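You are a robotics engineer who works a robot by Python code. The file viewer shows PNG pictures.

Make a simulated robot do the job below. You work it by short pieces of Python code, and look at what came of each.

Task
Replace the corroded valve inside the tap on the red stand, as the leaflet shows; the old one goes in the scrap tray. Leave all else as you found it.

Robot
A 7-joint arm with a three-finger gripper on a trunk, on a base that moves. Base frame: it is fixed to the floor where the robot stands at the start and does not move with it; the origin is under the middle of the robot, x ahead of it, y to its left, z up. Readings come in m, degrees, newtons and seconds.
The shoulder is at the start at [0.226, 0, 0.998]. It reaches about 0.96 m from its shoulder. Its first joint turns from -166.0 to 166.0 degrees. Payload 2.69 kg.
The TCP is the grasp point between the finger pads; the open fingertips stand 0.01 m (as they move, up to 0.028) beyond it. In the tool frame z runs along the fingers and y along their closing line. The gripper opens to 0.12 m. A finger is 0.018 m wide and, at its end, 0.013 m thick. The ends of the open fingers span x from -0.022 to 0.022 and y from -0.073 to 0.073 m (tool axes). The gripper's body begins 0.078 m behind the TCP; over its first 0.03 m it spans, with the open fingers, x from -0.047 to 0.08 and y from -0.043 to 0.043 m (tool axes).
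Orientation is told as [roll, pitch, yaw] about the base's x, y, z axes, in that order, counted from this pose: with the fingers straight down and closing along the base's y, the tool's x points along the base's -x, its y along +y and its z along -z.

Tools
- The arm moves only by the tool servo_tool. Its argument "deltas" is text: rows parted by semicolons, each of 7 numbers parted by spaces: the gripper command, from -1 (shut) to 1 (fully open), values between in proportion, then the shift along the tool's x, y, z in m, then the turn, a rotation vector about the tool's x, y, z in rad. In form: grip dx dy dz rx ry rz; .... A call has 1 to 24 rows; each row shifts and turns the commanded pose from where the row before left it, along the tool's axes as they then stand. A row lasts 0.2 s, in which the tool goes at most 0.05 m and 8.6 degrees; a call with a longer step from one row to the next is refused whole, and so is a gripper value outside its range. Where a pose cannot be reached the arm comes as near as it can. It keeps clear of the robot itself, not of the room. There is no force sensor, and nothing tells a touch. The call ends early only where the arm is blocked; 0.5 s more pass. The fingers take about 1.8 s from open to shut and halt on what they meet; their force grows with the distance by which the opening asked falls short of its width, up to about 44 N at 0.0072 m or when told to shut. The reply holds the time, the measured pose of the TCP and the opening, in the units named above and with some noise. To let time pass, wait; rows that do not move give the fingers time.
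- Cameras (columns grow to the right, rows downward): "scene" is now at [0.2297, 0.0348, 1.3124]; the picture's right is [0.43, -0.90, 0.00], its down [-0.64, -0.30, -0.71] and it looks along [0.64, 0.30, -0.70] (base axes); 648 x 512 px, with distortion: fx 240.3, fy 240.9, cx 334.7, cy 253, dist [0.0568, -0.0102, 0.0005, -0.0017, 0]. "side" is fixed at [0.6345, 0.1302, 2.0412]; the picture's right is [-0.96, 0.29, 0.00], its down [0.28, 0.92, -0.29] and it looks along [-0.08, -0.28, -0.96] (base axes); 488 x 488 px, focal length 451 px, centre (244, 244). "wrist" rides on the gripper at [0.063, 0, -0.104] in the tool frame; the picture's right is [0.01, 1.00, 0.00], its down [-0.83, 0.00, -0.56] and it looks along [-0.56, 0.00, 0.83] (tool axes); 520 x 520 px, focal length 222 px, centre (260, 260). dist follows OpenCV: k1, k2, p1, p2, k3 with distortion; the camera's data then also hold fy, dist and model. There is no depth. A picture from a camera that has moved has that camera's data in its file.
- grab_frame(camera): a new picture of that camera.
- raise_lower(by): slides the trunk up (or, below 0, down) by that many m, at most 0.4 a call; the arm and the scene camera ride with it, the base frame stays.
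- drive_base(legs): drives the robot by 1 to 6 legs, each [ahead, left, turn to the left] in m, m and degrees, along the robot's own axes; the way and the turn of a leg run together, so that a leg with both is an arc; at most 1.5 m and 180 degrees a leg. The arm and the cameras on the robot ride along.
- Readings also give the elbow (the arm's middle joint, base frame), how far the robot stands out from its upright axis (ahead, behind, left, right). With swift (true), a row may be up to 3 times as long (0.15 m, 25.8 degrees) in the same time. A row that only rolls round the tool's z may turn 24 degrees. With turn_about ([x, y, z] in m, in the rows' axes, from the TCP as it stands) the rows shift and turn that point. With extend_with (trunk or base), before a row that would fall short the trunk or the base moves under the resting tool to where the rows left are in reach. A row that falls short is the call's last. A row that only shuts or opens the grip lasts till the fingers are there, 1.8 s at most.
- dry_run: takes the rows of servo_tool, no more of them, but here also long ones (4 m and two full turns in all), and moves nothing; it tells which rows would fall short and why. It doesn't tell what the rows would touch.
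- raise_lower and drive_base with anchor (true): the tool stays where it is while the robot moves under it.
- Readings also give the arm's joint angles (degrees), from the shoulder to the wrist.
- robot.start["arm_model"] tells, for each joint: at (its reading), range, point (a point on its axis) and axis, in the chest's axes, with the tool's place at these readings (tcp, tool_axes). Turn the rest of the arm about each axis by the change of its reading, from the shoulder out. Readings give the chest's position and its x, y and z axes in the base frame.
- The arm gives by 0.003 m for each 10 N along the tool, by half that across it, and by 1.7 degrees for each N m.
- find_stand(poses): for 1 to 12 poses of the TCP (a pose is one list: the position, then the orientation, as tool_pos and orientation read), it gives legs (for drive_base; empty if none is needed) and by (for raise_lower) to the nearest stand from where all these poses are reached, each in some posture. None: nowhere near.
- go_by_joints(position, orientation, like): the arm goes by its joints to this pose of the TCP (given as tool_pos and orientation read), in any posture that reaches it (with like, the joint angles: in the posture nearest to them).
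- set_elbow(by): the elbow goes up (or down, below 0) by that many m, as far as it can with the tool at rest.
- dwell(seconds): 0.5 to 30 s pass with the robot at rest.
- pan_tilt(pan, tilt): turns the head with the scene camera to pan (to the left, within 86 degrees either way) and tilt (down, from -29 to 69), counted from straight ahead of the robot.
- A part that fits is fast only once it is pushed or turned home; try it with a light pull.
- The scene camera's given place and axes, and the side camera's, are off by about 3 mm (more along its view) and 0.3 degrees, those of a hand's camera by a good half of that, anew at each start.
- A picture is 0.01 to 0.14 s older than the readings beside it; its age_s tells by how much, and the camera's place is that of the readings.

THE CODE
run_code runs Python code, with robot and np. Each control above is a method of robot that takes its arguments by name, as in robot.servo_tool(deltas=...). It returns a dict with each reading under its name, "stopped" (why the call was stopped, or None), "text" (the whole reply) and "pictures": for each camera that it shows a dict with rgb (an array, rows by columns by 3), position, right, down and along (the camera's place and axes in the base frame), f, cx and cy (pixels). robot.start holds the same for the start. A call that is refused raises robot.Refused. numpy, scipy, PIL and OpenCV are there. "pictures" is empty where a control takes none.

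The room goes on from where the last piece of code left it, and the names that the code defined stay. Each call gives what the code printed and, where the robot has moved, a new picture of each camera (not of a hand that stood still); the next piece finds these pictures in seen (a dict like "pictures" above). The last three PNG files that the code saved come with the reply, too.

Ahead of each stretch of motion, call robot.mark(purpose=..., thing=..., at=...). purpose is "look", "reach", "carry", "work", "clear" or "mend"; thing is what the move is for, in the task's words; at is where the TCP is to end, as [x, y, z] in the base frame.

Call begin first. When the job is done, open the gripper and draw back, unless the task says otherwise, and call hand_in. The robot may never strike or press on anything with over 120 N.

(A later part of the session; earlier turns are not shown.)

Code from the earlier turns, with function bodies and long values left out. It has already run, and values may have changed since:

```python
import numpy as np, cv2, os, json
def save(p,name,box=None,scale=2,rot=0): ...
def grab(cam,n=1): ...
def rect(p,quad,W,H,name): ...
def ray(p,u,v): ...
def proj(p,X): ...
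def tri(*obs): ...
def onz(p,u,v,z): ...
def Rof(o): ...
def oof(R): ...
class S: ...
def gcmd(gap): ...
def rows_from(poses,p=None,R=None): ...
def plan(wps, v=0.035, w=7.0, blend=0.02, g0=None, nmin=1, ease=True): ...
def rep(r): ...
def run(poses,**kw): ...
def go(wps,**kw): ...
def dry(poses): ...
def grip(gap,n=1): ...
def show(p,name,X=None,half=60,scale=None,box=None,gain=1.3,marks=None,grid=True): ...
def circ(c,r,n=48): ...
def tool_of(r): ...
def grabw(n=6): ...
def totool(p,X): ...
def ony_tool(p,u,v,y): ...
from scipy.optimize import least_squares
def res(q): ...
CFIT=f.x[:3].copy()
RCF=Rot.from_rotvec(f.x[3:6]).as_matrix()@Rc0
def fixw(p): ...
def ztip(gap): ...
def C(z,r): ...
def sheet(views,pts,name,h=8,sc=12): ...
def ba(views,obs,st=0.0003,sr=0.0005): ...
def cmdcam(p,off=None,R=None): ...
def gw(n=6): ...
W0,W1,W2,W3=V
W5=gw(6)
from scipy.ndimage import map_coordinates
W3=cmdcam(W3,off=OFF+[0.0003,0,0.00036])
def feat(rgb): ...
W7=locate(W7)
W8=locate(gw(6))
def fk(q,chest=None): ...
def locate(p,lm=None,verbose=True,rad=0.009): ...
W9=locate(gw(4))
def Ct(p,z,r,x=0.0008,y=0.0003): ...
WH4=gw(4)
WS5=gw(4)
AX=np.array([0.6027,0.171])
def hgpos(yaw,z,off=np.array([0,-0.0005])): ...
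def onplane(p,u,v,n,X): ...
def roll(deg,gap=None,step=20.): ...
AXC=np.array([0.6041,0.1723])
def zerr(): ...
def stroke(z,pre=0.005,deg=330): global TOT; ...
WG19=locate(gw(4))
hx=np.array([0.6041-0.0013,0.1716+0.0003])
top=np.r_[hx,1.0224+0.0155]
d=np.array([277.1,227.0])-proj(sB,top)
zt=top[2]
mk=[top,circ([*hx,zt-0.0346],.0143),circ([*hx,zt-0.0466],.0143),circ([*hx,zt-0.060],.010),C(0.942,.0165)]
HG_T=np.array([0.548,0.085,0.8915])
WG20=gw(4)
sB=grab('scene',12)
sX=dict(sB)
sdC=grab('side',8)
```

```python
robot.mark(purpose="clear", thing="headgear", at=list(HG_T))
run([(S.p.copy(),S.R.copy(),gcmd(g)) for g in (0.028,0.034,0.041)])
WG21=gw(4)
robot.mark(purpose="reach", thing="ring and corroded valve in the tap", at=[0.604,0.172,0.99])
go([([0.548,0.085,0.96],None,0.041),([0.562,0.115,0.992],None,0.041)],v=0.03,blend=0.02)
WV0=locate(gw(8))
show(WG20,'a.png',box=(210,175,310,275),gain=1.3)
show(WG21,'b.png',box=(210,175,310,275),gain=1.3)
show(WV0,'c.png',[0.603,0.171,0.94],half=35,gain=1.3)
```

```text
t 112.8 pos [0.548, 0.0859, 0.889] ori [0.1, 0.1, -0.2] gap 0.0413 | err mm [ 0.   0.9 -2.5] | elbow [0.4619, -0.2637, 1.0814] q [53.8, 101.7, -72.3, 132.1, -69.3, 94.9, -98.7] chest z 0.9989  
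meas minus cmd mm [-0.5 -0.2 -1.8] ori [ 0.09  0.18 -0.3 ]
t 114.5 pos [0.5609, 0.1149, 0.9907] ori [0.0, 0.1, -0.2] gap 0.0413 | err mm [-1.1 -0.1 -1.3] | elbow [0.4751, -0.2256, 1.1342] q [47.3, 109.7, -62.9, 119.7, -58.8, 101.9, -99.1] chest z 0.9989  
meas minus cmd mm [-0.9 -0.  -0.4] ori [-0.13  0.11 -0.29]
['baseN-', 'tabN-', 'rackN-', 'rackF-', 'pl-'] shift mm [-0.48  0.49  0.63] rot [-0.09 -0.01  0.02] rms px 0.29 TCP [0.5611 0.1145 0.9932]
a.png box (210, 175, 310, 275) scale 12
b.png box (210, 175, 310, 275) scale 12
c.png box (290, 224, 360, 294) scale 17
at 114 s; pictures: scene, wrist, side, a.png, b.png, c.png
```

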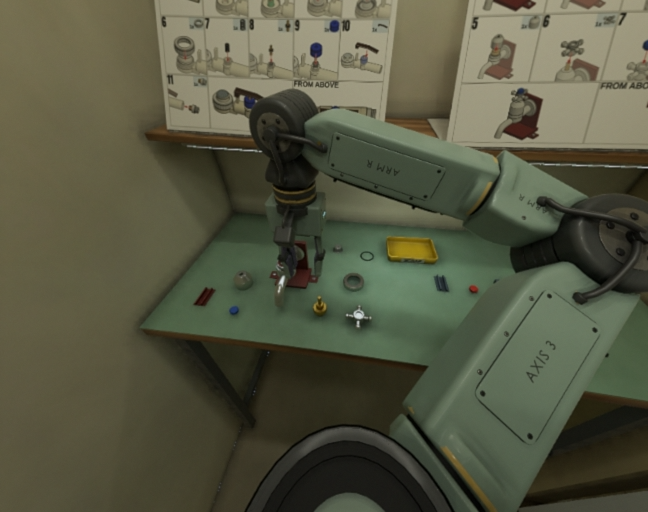

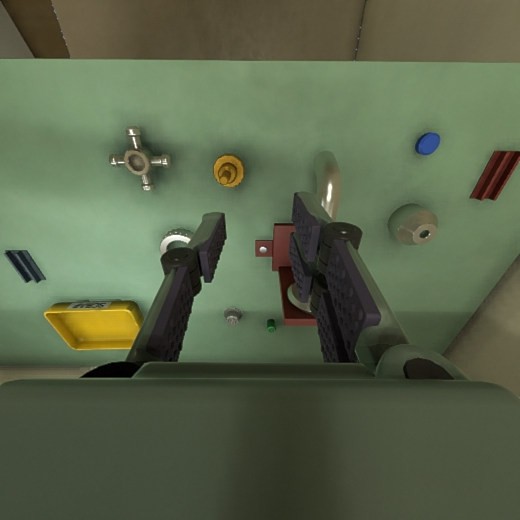

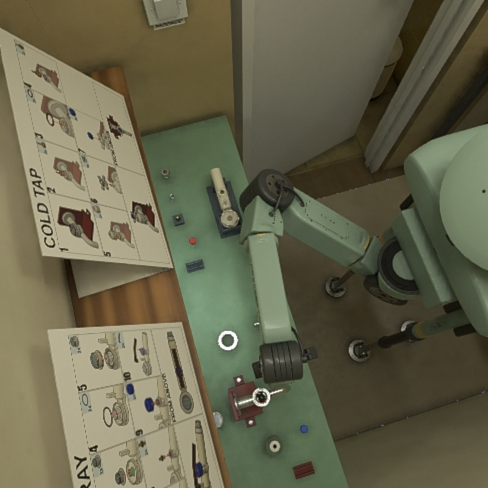

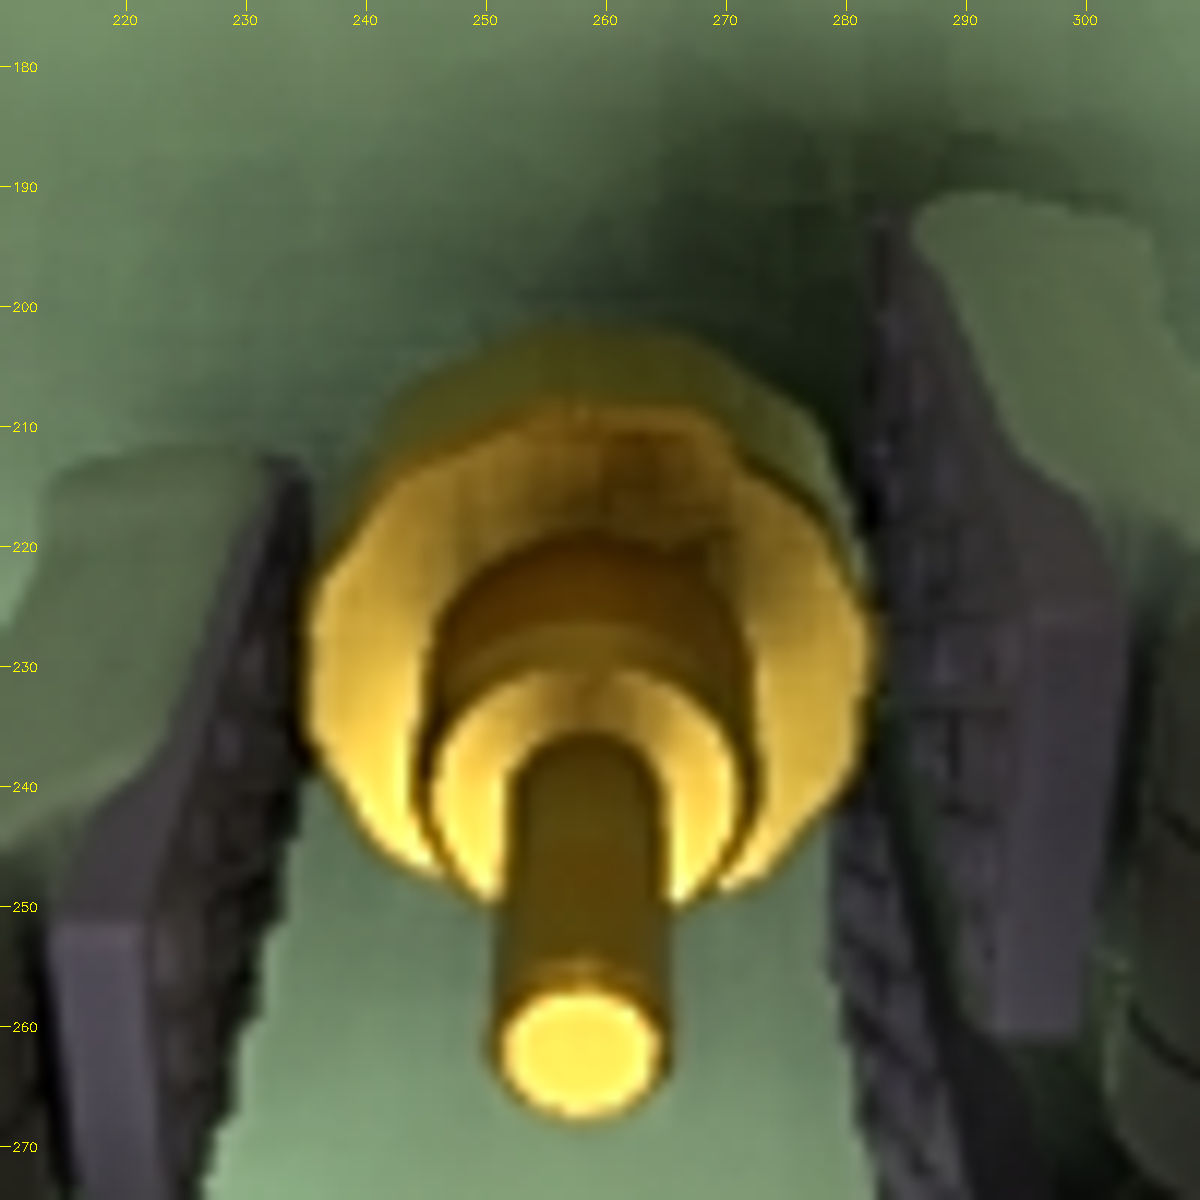

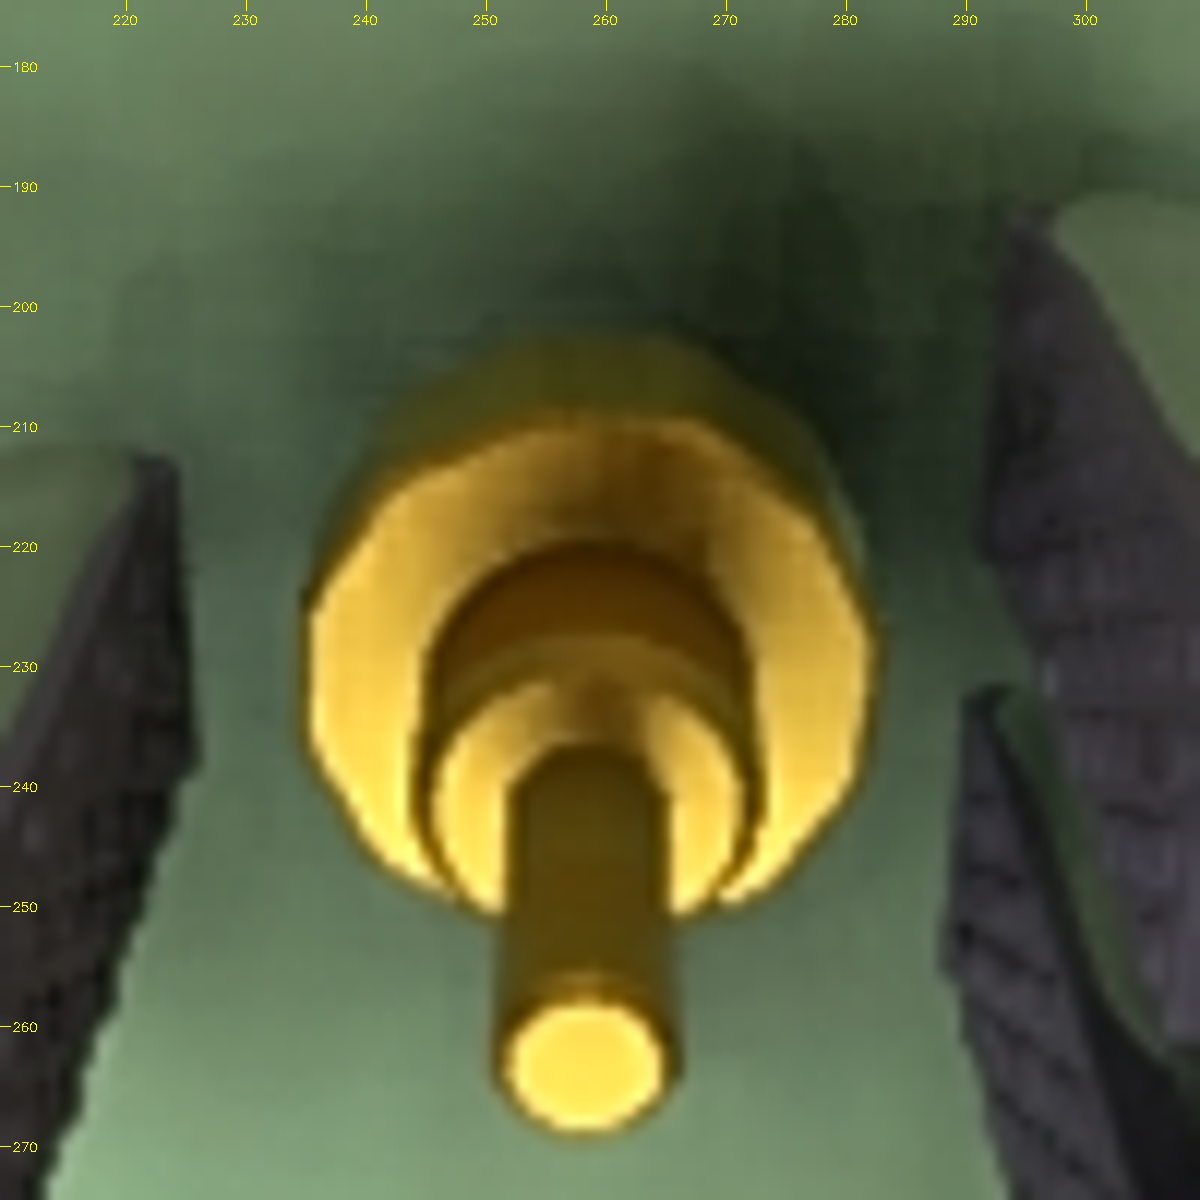

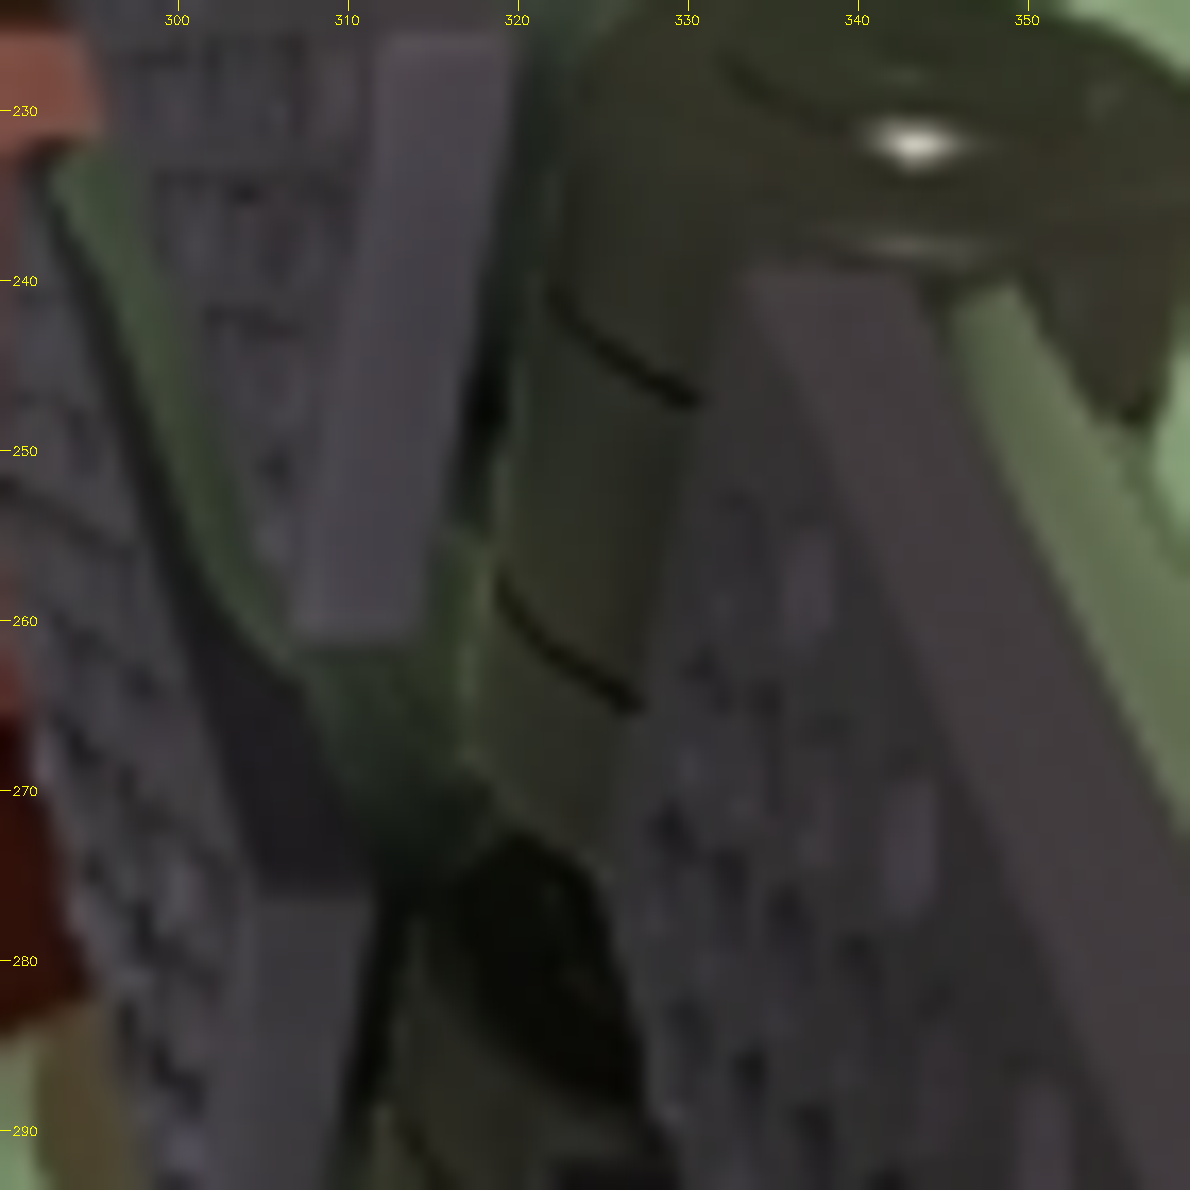

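```python
go([([0.568,0.172,0.982],None,0.041)],v=0.025)
WV0=locate(gw(10))
show(WV0,'a.png',[0.603,0.171,0.94],half=32,gain=1.3)
show(WV0,'b.png',[0.603,0.171,0.94],half=22,gain=2.2)
```

```text
t 115.8 pos [0.5685, 0.1729, 0.9803] ori [0.0, 0.2, -0.2] gap 0.0413 | err mm [ 0.5  0.9 -1.7] | elbow [0.5047, -0.1759, 1.1483] q [38.1, 112.5, -68.2, 115.9, -59.9, 98.3, -95.3] chest z 0.9984  
meas minus cmd mm [-1.9 -0.2 -0.4] ori [-0.2   0.21 -0.39]
['rackN-', 'rackN+', 'rackF-', 'pl-', 'pl+'] shift mm [ 0.26 -0.07  0.77] rot [-0.04 -0.01  0.05] rms px 0.23 TCP [0.5679 0.1709 0.9834]
a.png box (226, 226, 290, 290) scale 18
b.png box (236, 236, 280, 280) scale 27
at 116 s; pictures: scene, wrist, side, a.png, b.png
```

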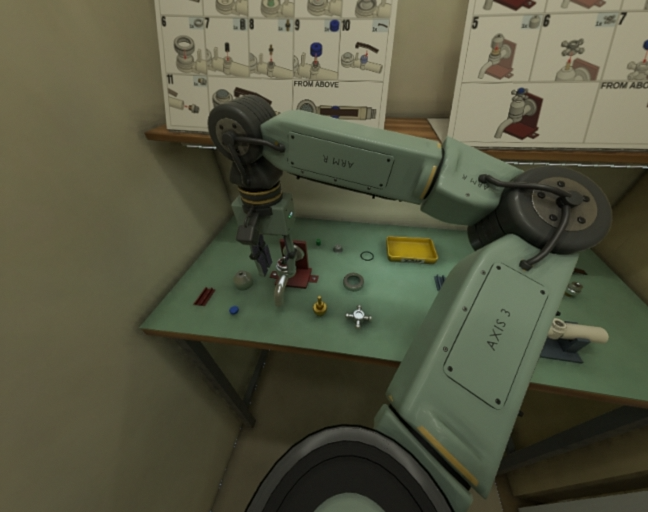

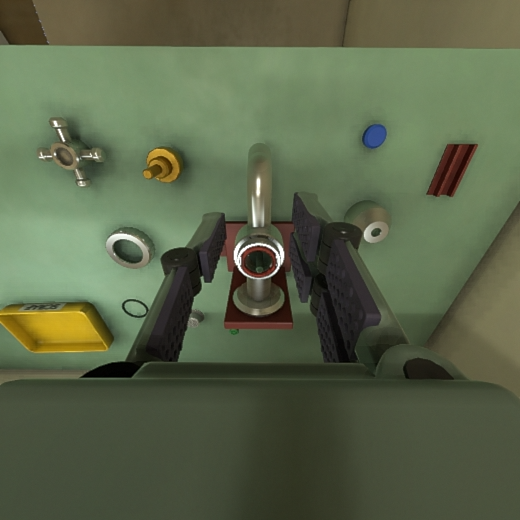

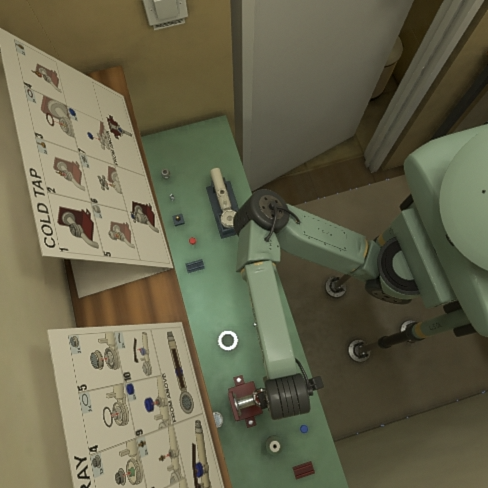

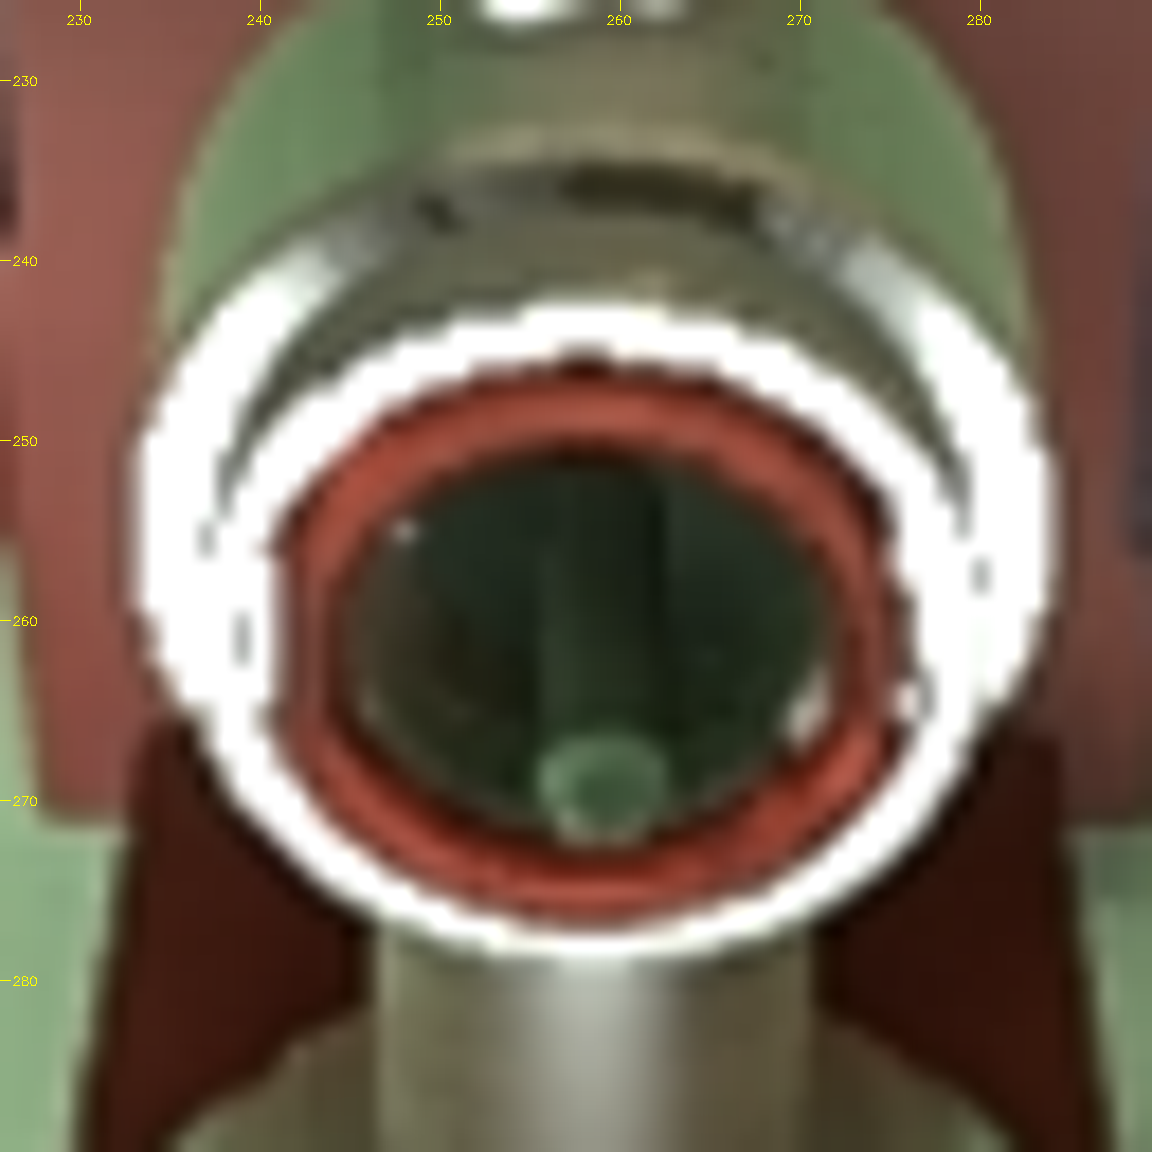

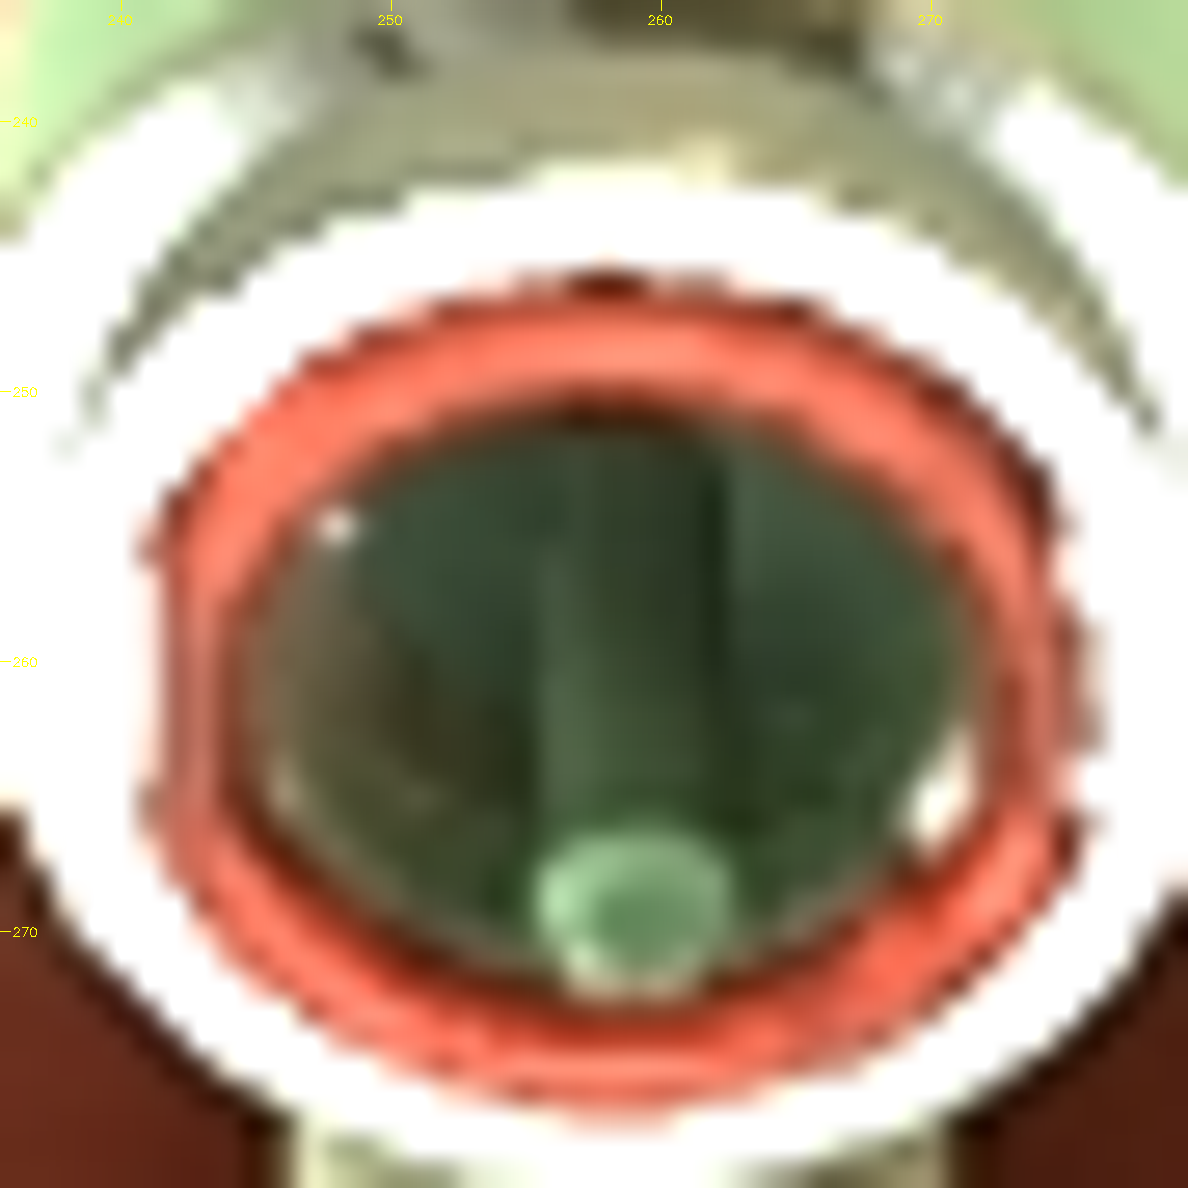

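```python
go([([0.6098,0.1722,0.988],None,0.036)],v=0.02)
WV1=locate(gw(12))
show(WV1,'a.png',[0.603,0.171,0.94],half=32,gain=1.3)
show(WV1,'b.png',[0.603,0.171,0.94],half=22,gain=2.4)
```

```text
t 117.2 pos [0.6114, 0.1728, 0.9878] ori [0.0, 0.4, -0.3] gap 0.0363 | err mm [ 1.6  0.6 -0.2] | elbow [0.5117, -0.1662, 1.1444] q [35.8, 112.0, -70.5, 108.2, -62.3, 100.3, -100.9] chest z 0.9985  
meas minus cmd mm [ 0.1 -0.3  1.1] ori [-0.06  0.33 -0.38]
['baseN+', 'baseN-', 'tabN-', 'rackN-', 'rackF-', 'oring', 'pl-'] shift mm [0.33 0.01 1.3 ] rot [ 0.11  0.01 -0.01] rms px 0.15 TCP [0.6097 0.1712 0.9899]
a.png box (225, 172, 289, 236) scale 18
b.png box (235, 182, 279, 226) scale 27
at 117 s; pictures: scene, wrist, side, a.png, b.png
```

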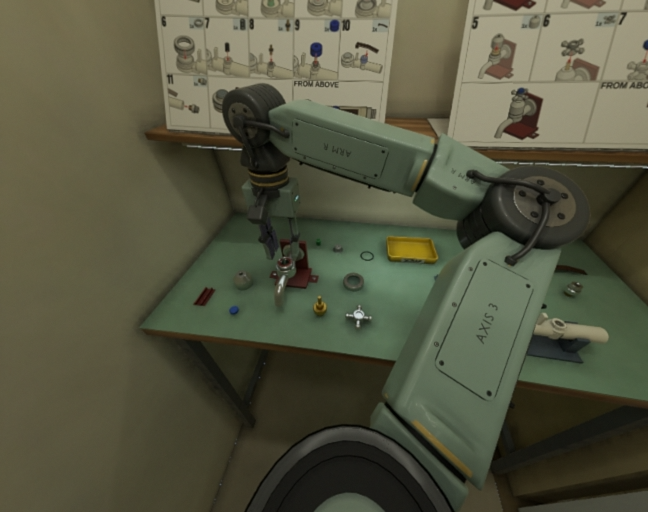

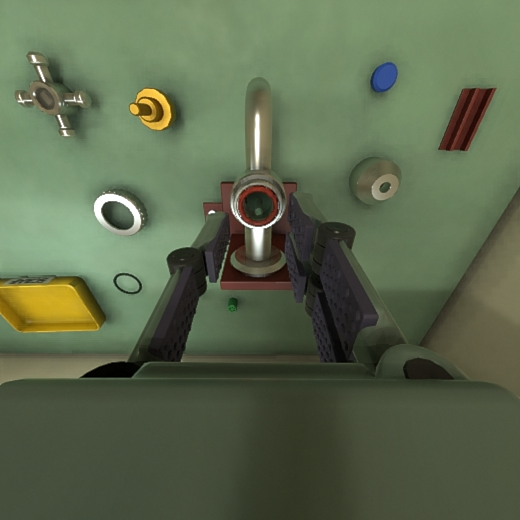

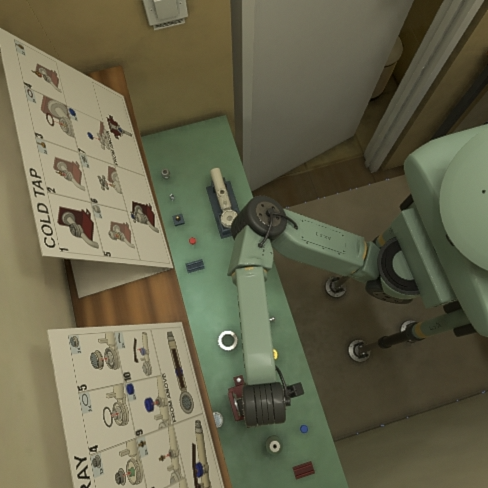

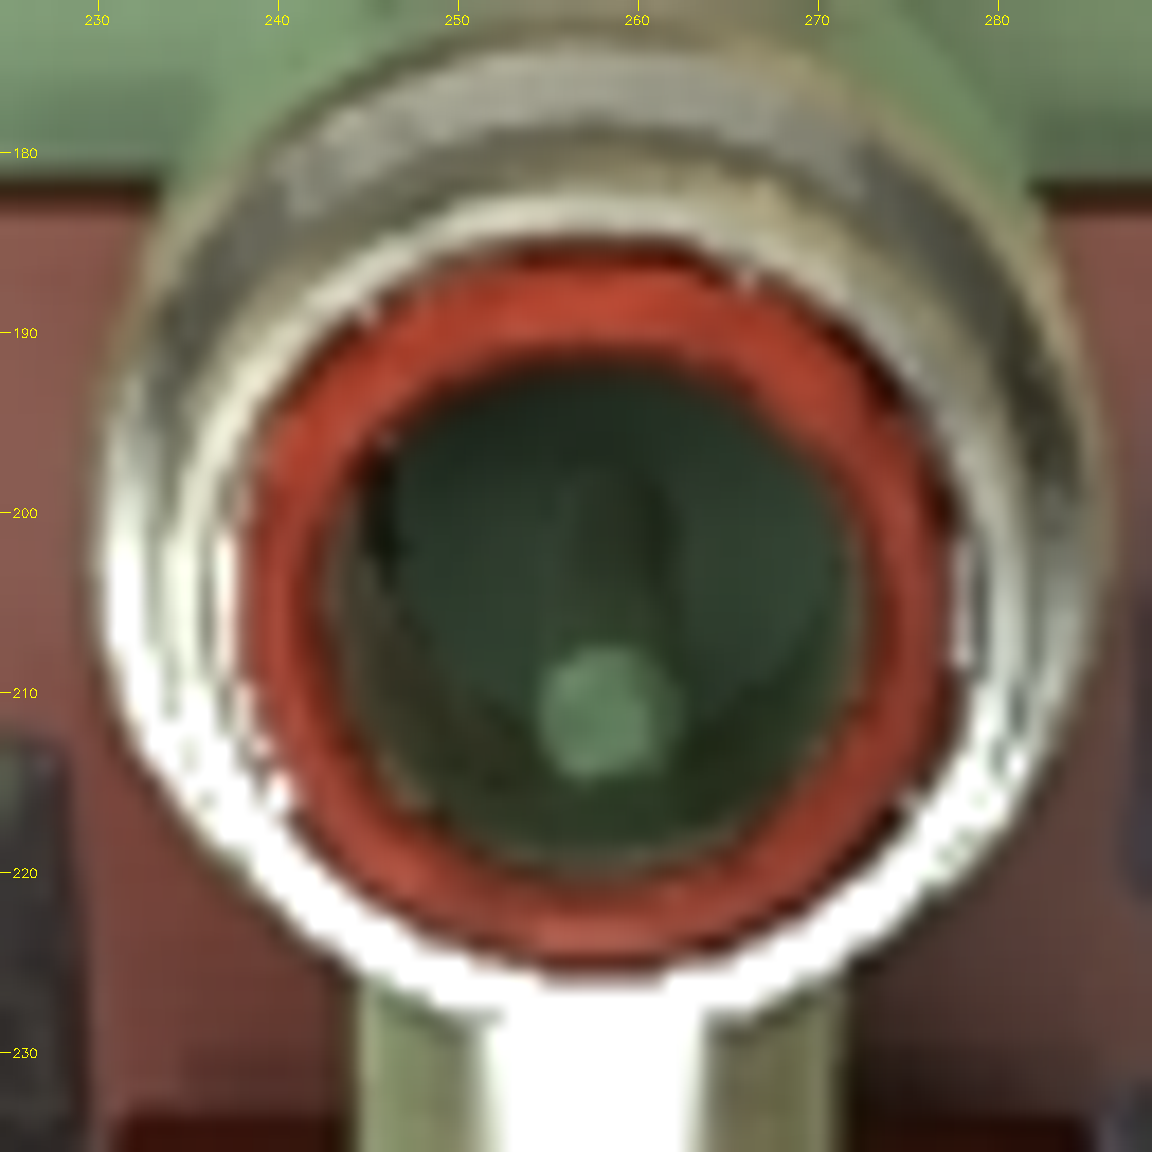

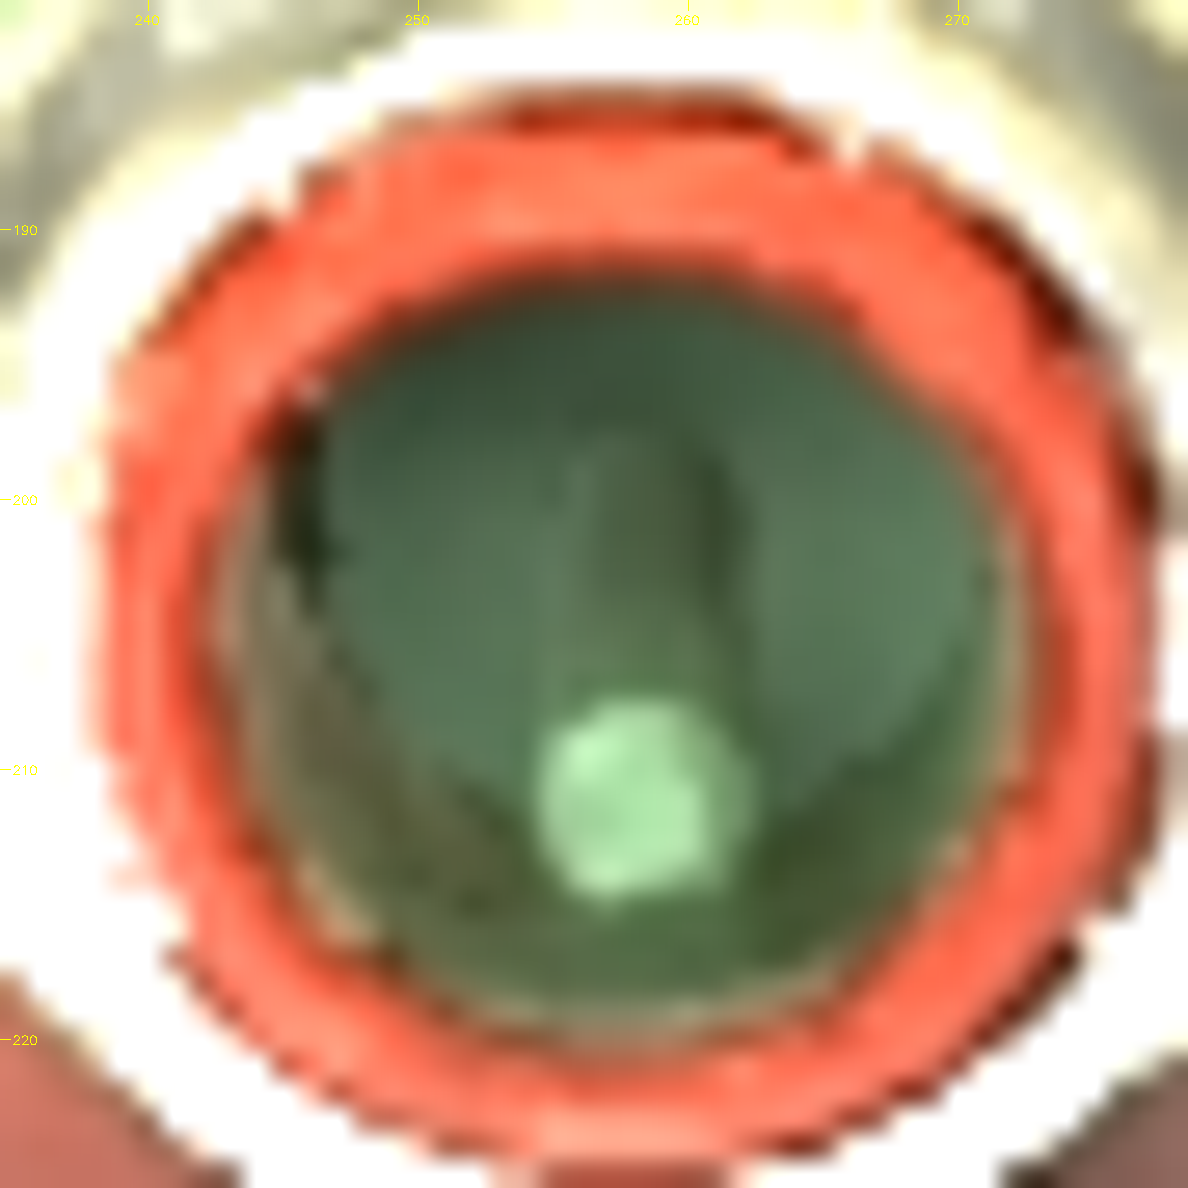

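```python
print('stem top',tri((WV0,258.9,269.3),(WV1,258.4,211.1)))
print('ring c',tri((WV0,258.2,262.0),(WV1,257.5,206.0)))
def fitcirc(obs,x0):
    # obs: list of (pic,[(u,v)..]); fit horizontal circle cx,cy,z,r
    def res(q):
        out=[]
        for p,uv in obs:
            for u,v in uv:
                o,d=ray(p,u,v);X=o+d*(q[2]-o[2])/d[2];out.append(np.hypot(X[0]-q[0],X[1]-q[1])-q[3])
        return np.array(out)*1000
    f=least_squares(res,x0,x_scale=.001);print(f.x.round(4),'rms',np.sqrt(np.mean(f.fun**2)).round(2));return f.x
# rim's outer top edge
rim=fitcirc([(WV0,[(258,242.3),(258,278.6),(243,247),(273.5,247.5),(245,275),(271,275)]),(WV1,[(257.5,182.2),(233.3,205),(281.7,205),(241,189),(274,189.5),(245,225.5),(270,225.5)])],[*AX,.942,.0165])
ringc=fitcirc([(WV0,[(258,248),(258,275),(242.8,262),(274.3,262)]),(WV1,[(257.5,188.5),(257.5,223.3),(240,205.5),(275.2,205.5)])],[*AX,.942,.0125])
vx=np.array([0.6027,0.1716])
mk=[circ(ringc[:3],.0107),circ(ringc[:3],.0141),circ([*vx,0.931],.0095),circ([*vx,0.931],.0027),circ([*vx,0.952],.0027)]
show(WV1,'a.png',[0.603,0.171,0.94],half=26,gain=2.2,marks=mk)
show(WV0,'b.png',[0.603,0.171,0.94],half=26,gain=2.2,marks=mk)
show(WG19,'c.png',[0.603,0.171,0.94],half=26,gain=2.2,marks=mk)
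```

```text
stem top (array([0.6017, 0.1714, 0.9558]), [0.0, 0.0])
ring c (array([0.6017, 0.1708, 0.9463]), [0.0, 0.0])
[0.6041 0.1707 0.9419 0.017 ] rms 0.18
[0.6027 0.1709 0.9449 0.0123] rms 0.18
a.png box (231, 178, 283, 230) scale 23
b.png box (232, 232, 284, 284) scale 23
c.png box (231, 171, 283, 223) scale 23
at 117 s; pictures: a.png, b.png, c.png
```

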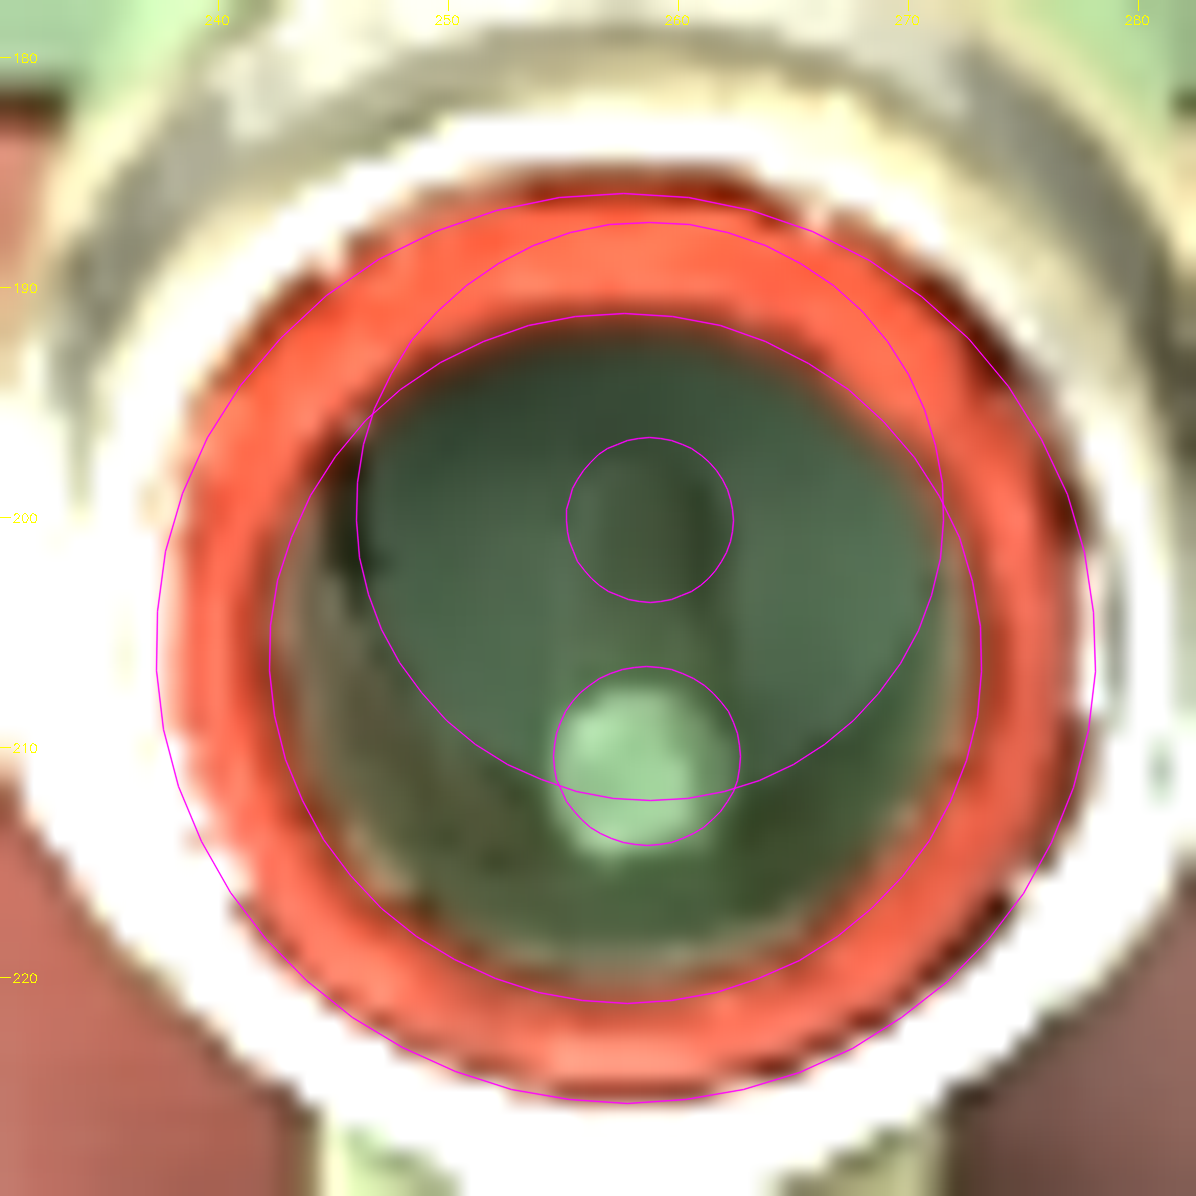

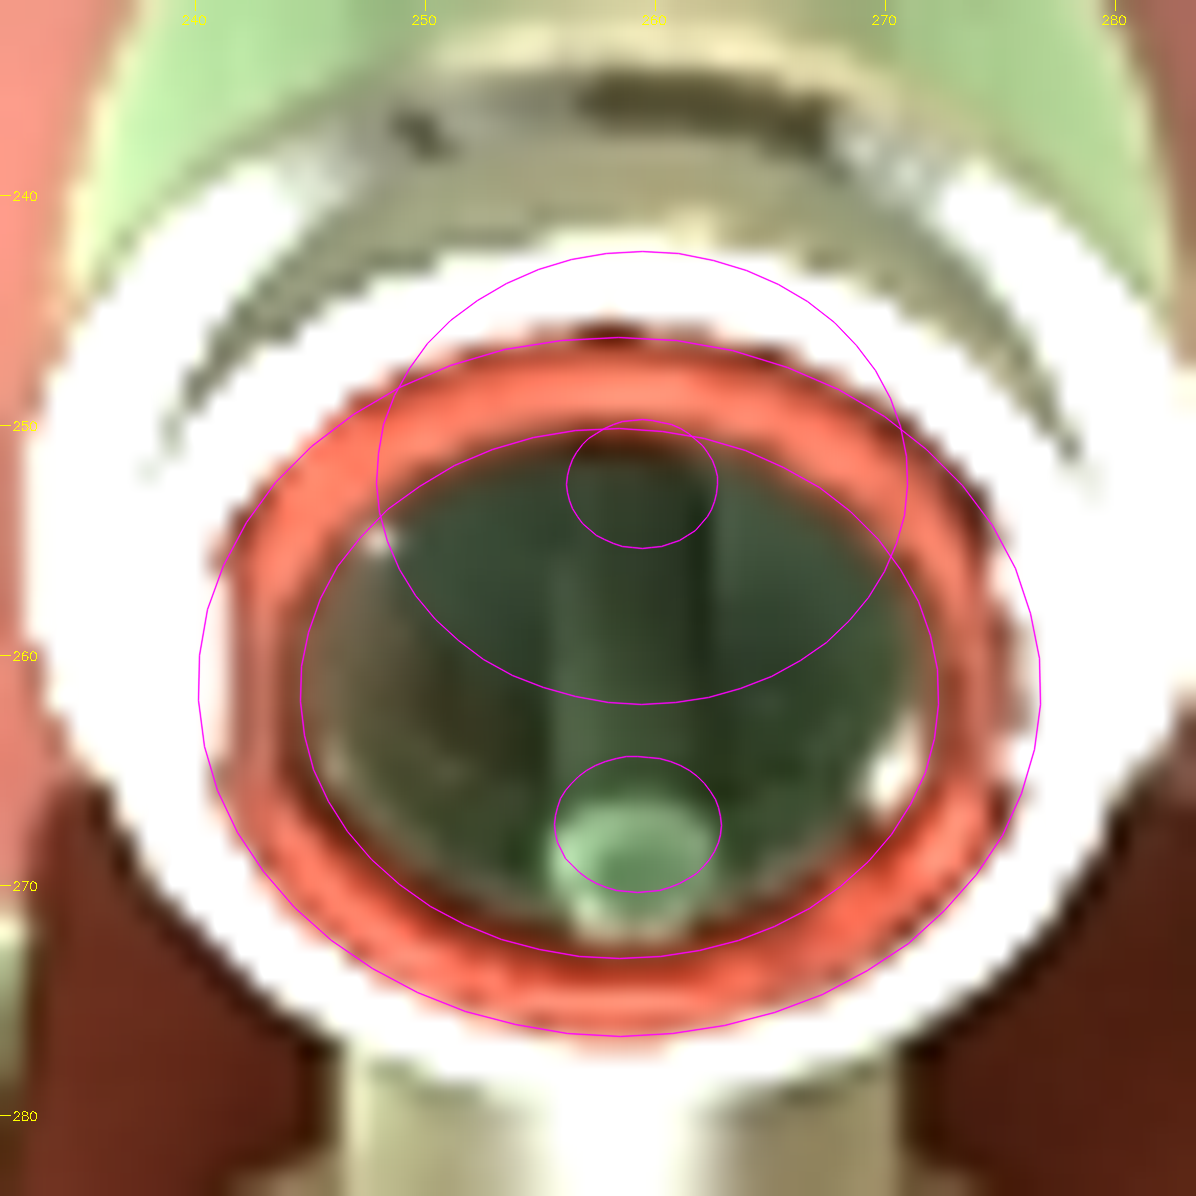

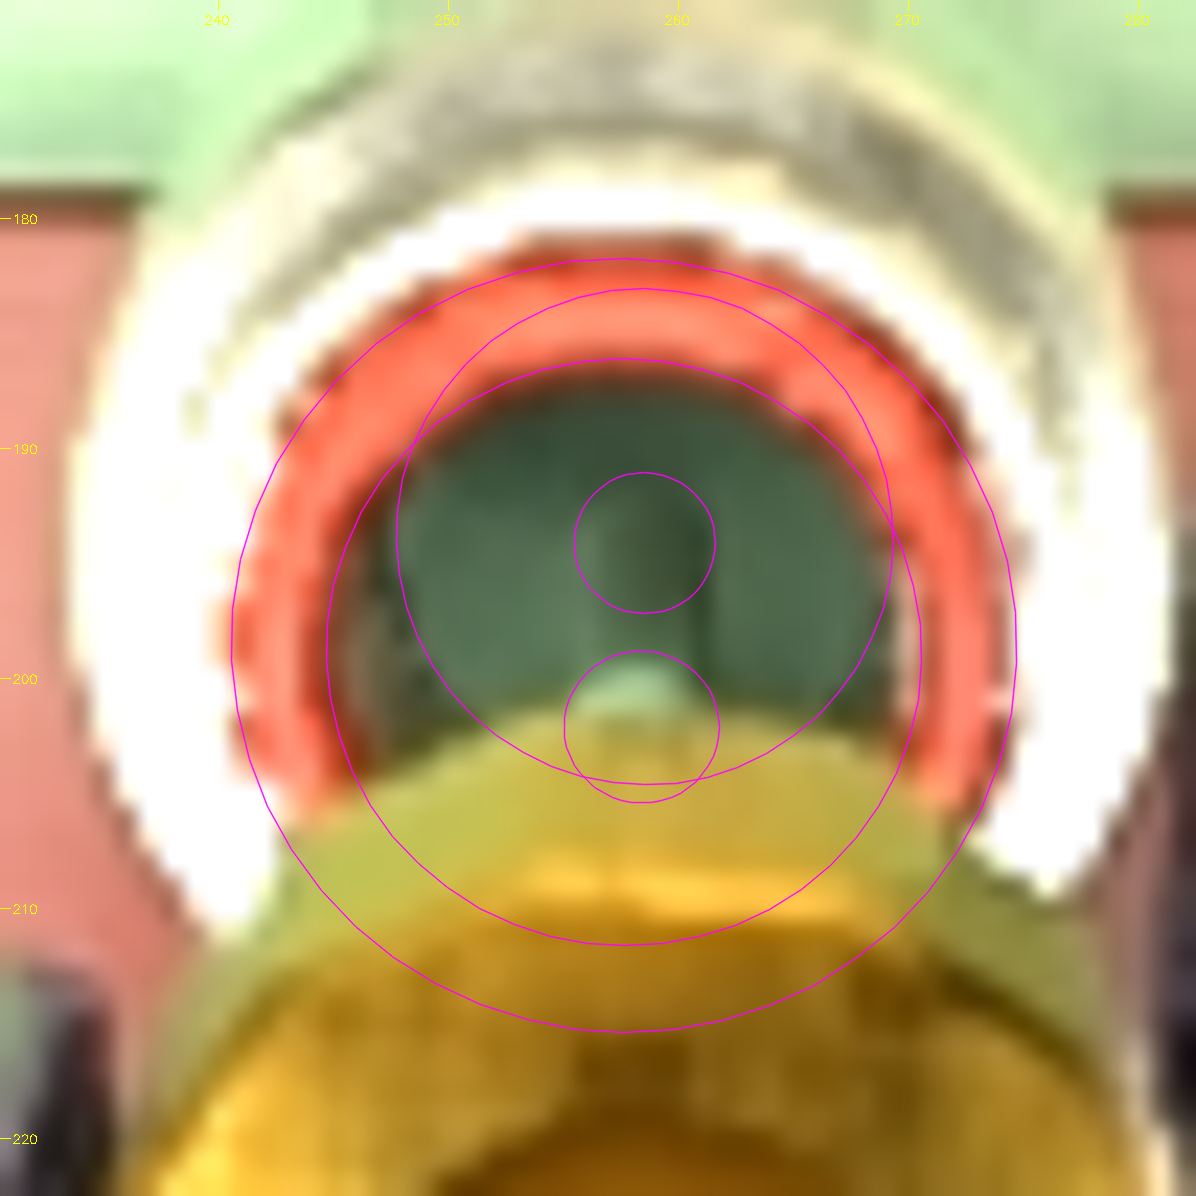

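```python
def tproj(X):
    k=RCF@(np.array(X)-CFIT);return 260+221.9*k[:2]/k[2]
for nm,p in [('W5',W5),('W3',W3),('WG20',WG20),('W7',W7),('WV1',WV1),('WV0',WV0),('WS5',WS5),('WH4',WH4),('W1',W1),('W9',W9),('W8',W8),('W0',W0)]:
    g=p.get('gap',0.1201);zt=ztip(g)
    u,v=tproj([-0.0042,g/2+0.0025+0.002,zt-0.046])
    u2,v2=tproj([0.022,g/2+0.0025+0.002,zt-0.046])
    u3,v3=tproj([0.009,-g/2-0.0025-0.002,zt-0.046])
    o=[]
    for uu,vv in [(u2,v2),(u3,v3)]:
        vs=np.arange(vv-4,vv+4,0.1);I=np.mean([map_coordinates(p['rgb'].mean(-1),[vs,np.full_like(vs,uu+k)],order=3) for k in (-1,0,1)],0)
        dI=np.gradient(I);o.append(round(vs[np.argmax(dI)]-vv,1))
    print(nm,g,round(zt,4),'dv',o)
print(tproj([0.022,0.01,-0.018])-tproj([0.022,0.01,-0.019]),tproj([0.009,0.01,-0.018])-tproj([0.009,0.01,-0.019]))
```

```text
W5 0.0183 0.0271 dv [np.float64(0.2), np.float64(-1.1)]
W3 0.0183 0.0271 dv [np.float64(-0.9), np.float64(-1.1)]
WG20 0.029 0.0278 dv [np.float64(3.9), np.float64(-0.2)]
W7 0.0297 0.0278 dv [np.float64(0.9), np.float64(-0.4)]
WV1 0.0363 0.028 dv [np.float64(-0.3), np.float64(-0.5)]
WV0 0.0413 0.028 dv [np.float64(-0.2), np.float64(-0.0)]
WS5 0.0517 0.0276 dv [np.float64(-0.8), np.float64(-0.3)]
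WH4 0.0567 0.0273 dv [np.float64(-0.1), np.float64(0.2)]
W1 0.0597 0.027 dv [np.float64(-0.3), np.float64(0.1)]
W9 0.068 0.026 dv [np.float64(-0.2), np.float64(-0.0)]
W8 0.0743 0.025 dv [np.float64(0.3), np.float64(0.1)]
W0 0.1201 0.0099 dv [np.float64(-0.1), np.float64(0.0)]
[-0.19257016 -1.02878015] [-0.16352928 -1.1769755 ]
at 117 s; pictures: none, as the robot has not moved
```

```python
def ztip(gap): return 0.0282-0.068+np.sqrt(0.068**2-(gap/2-0.014)**2)
robot.mark(purpose="reach", thing="corroded valve", at=[0.609,0.172,0.9735])
go([([0.6093,0.172,0.982],None,0.018),([0.6092,0.172,0.9737],None,0.013)],v=0.004)
WV2=locate(gw(6))
show(WV2,'a.png',[0.603,0.171,0.945],half=32,gain=1.8,marks=[[0.6025,0.1714,0.954]])
```

```text
t 118.6 pos [0.6093, 0.1731, 0.9728] ori [-0.1, 0.1, -0.5] gap 0.0124 | err mm [ 0.1  1.1 -0.9] | elbow [0.5135, -0.1692, 1.1378] q [36.1, 111.0, -71.6, 110.0, -63.6, 99.0, -100.3] chest z 0.9984  
meas minus cmd mm [-0.1  0.7 -0.5] ori [-0.09  0.11 -0.42]
['baseN+', 'baseN-', 'tabN-', 'tab+', 'rackN-', 'rackF-', 'oring'] shift mm [ 0.06 -0.36  0.38] rot [0.09 0.03 0.02] rms px 0.27 TCP [0.6089 0.1706 0.9747]
a.png box (226, 184, 290, 248) scale 18
at 119 s; pictures: scene, wrist, side, a.png
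```

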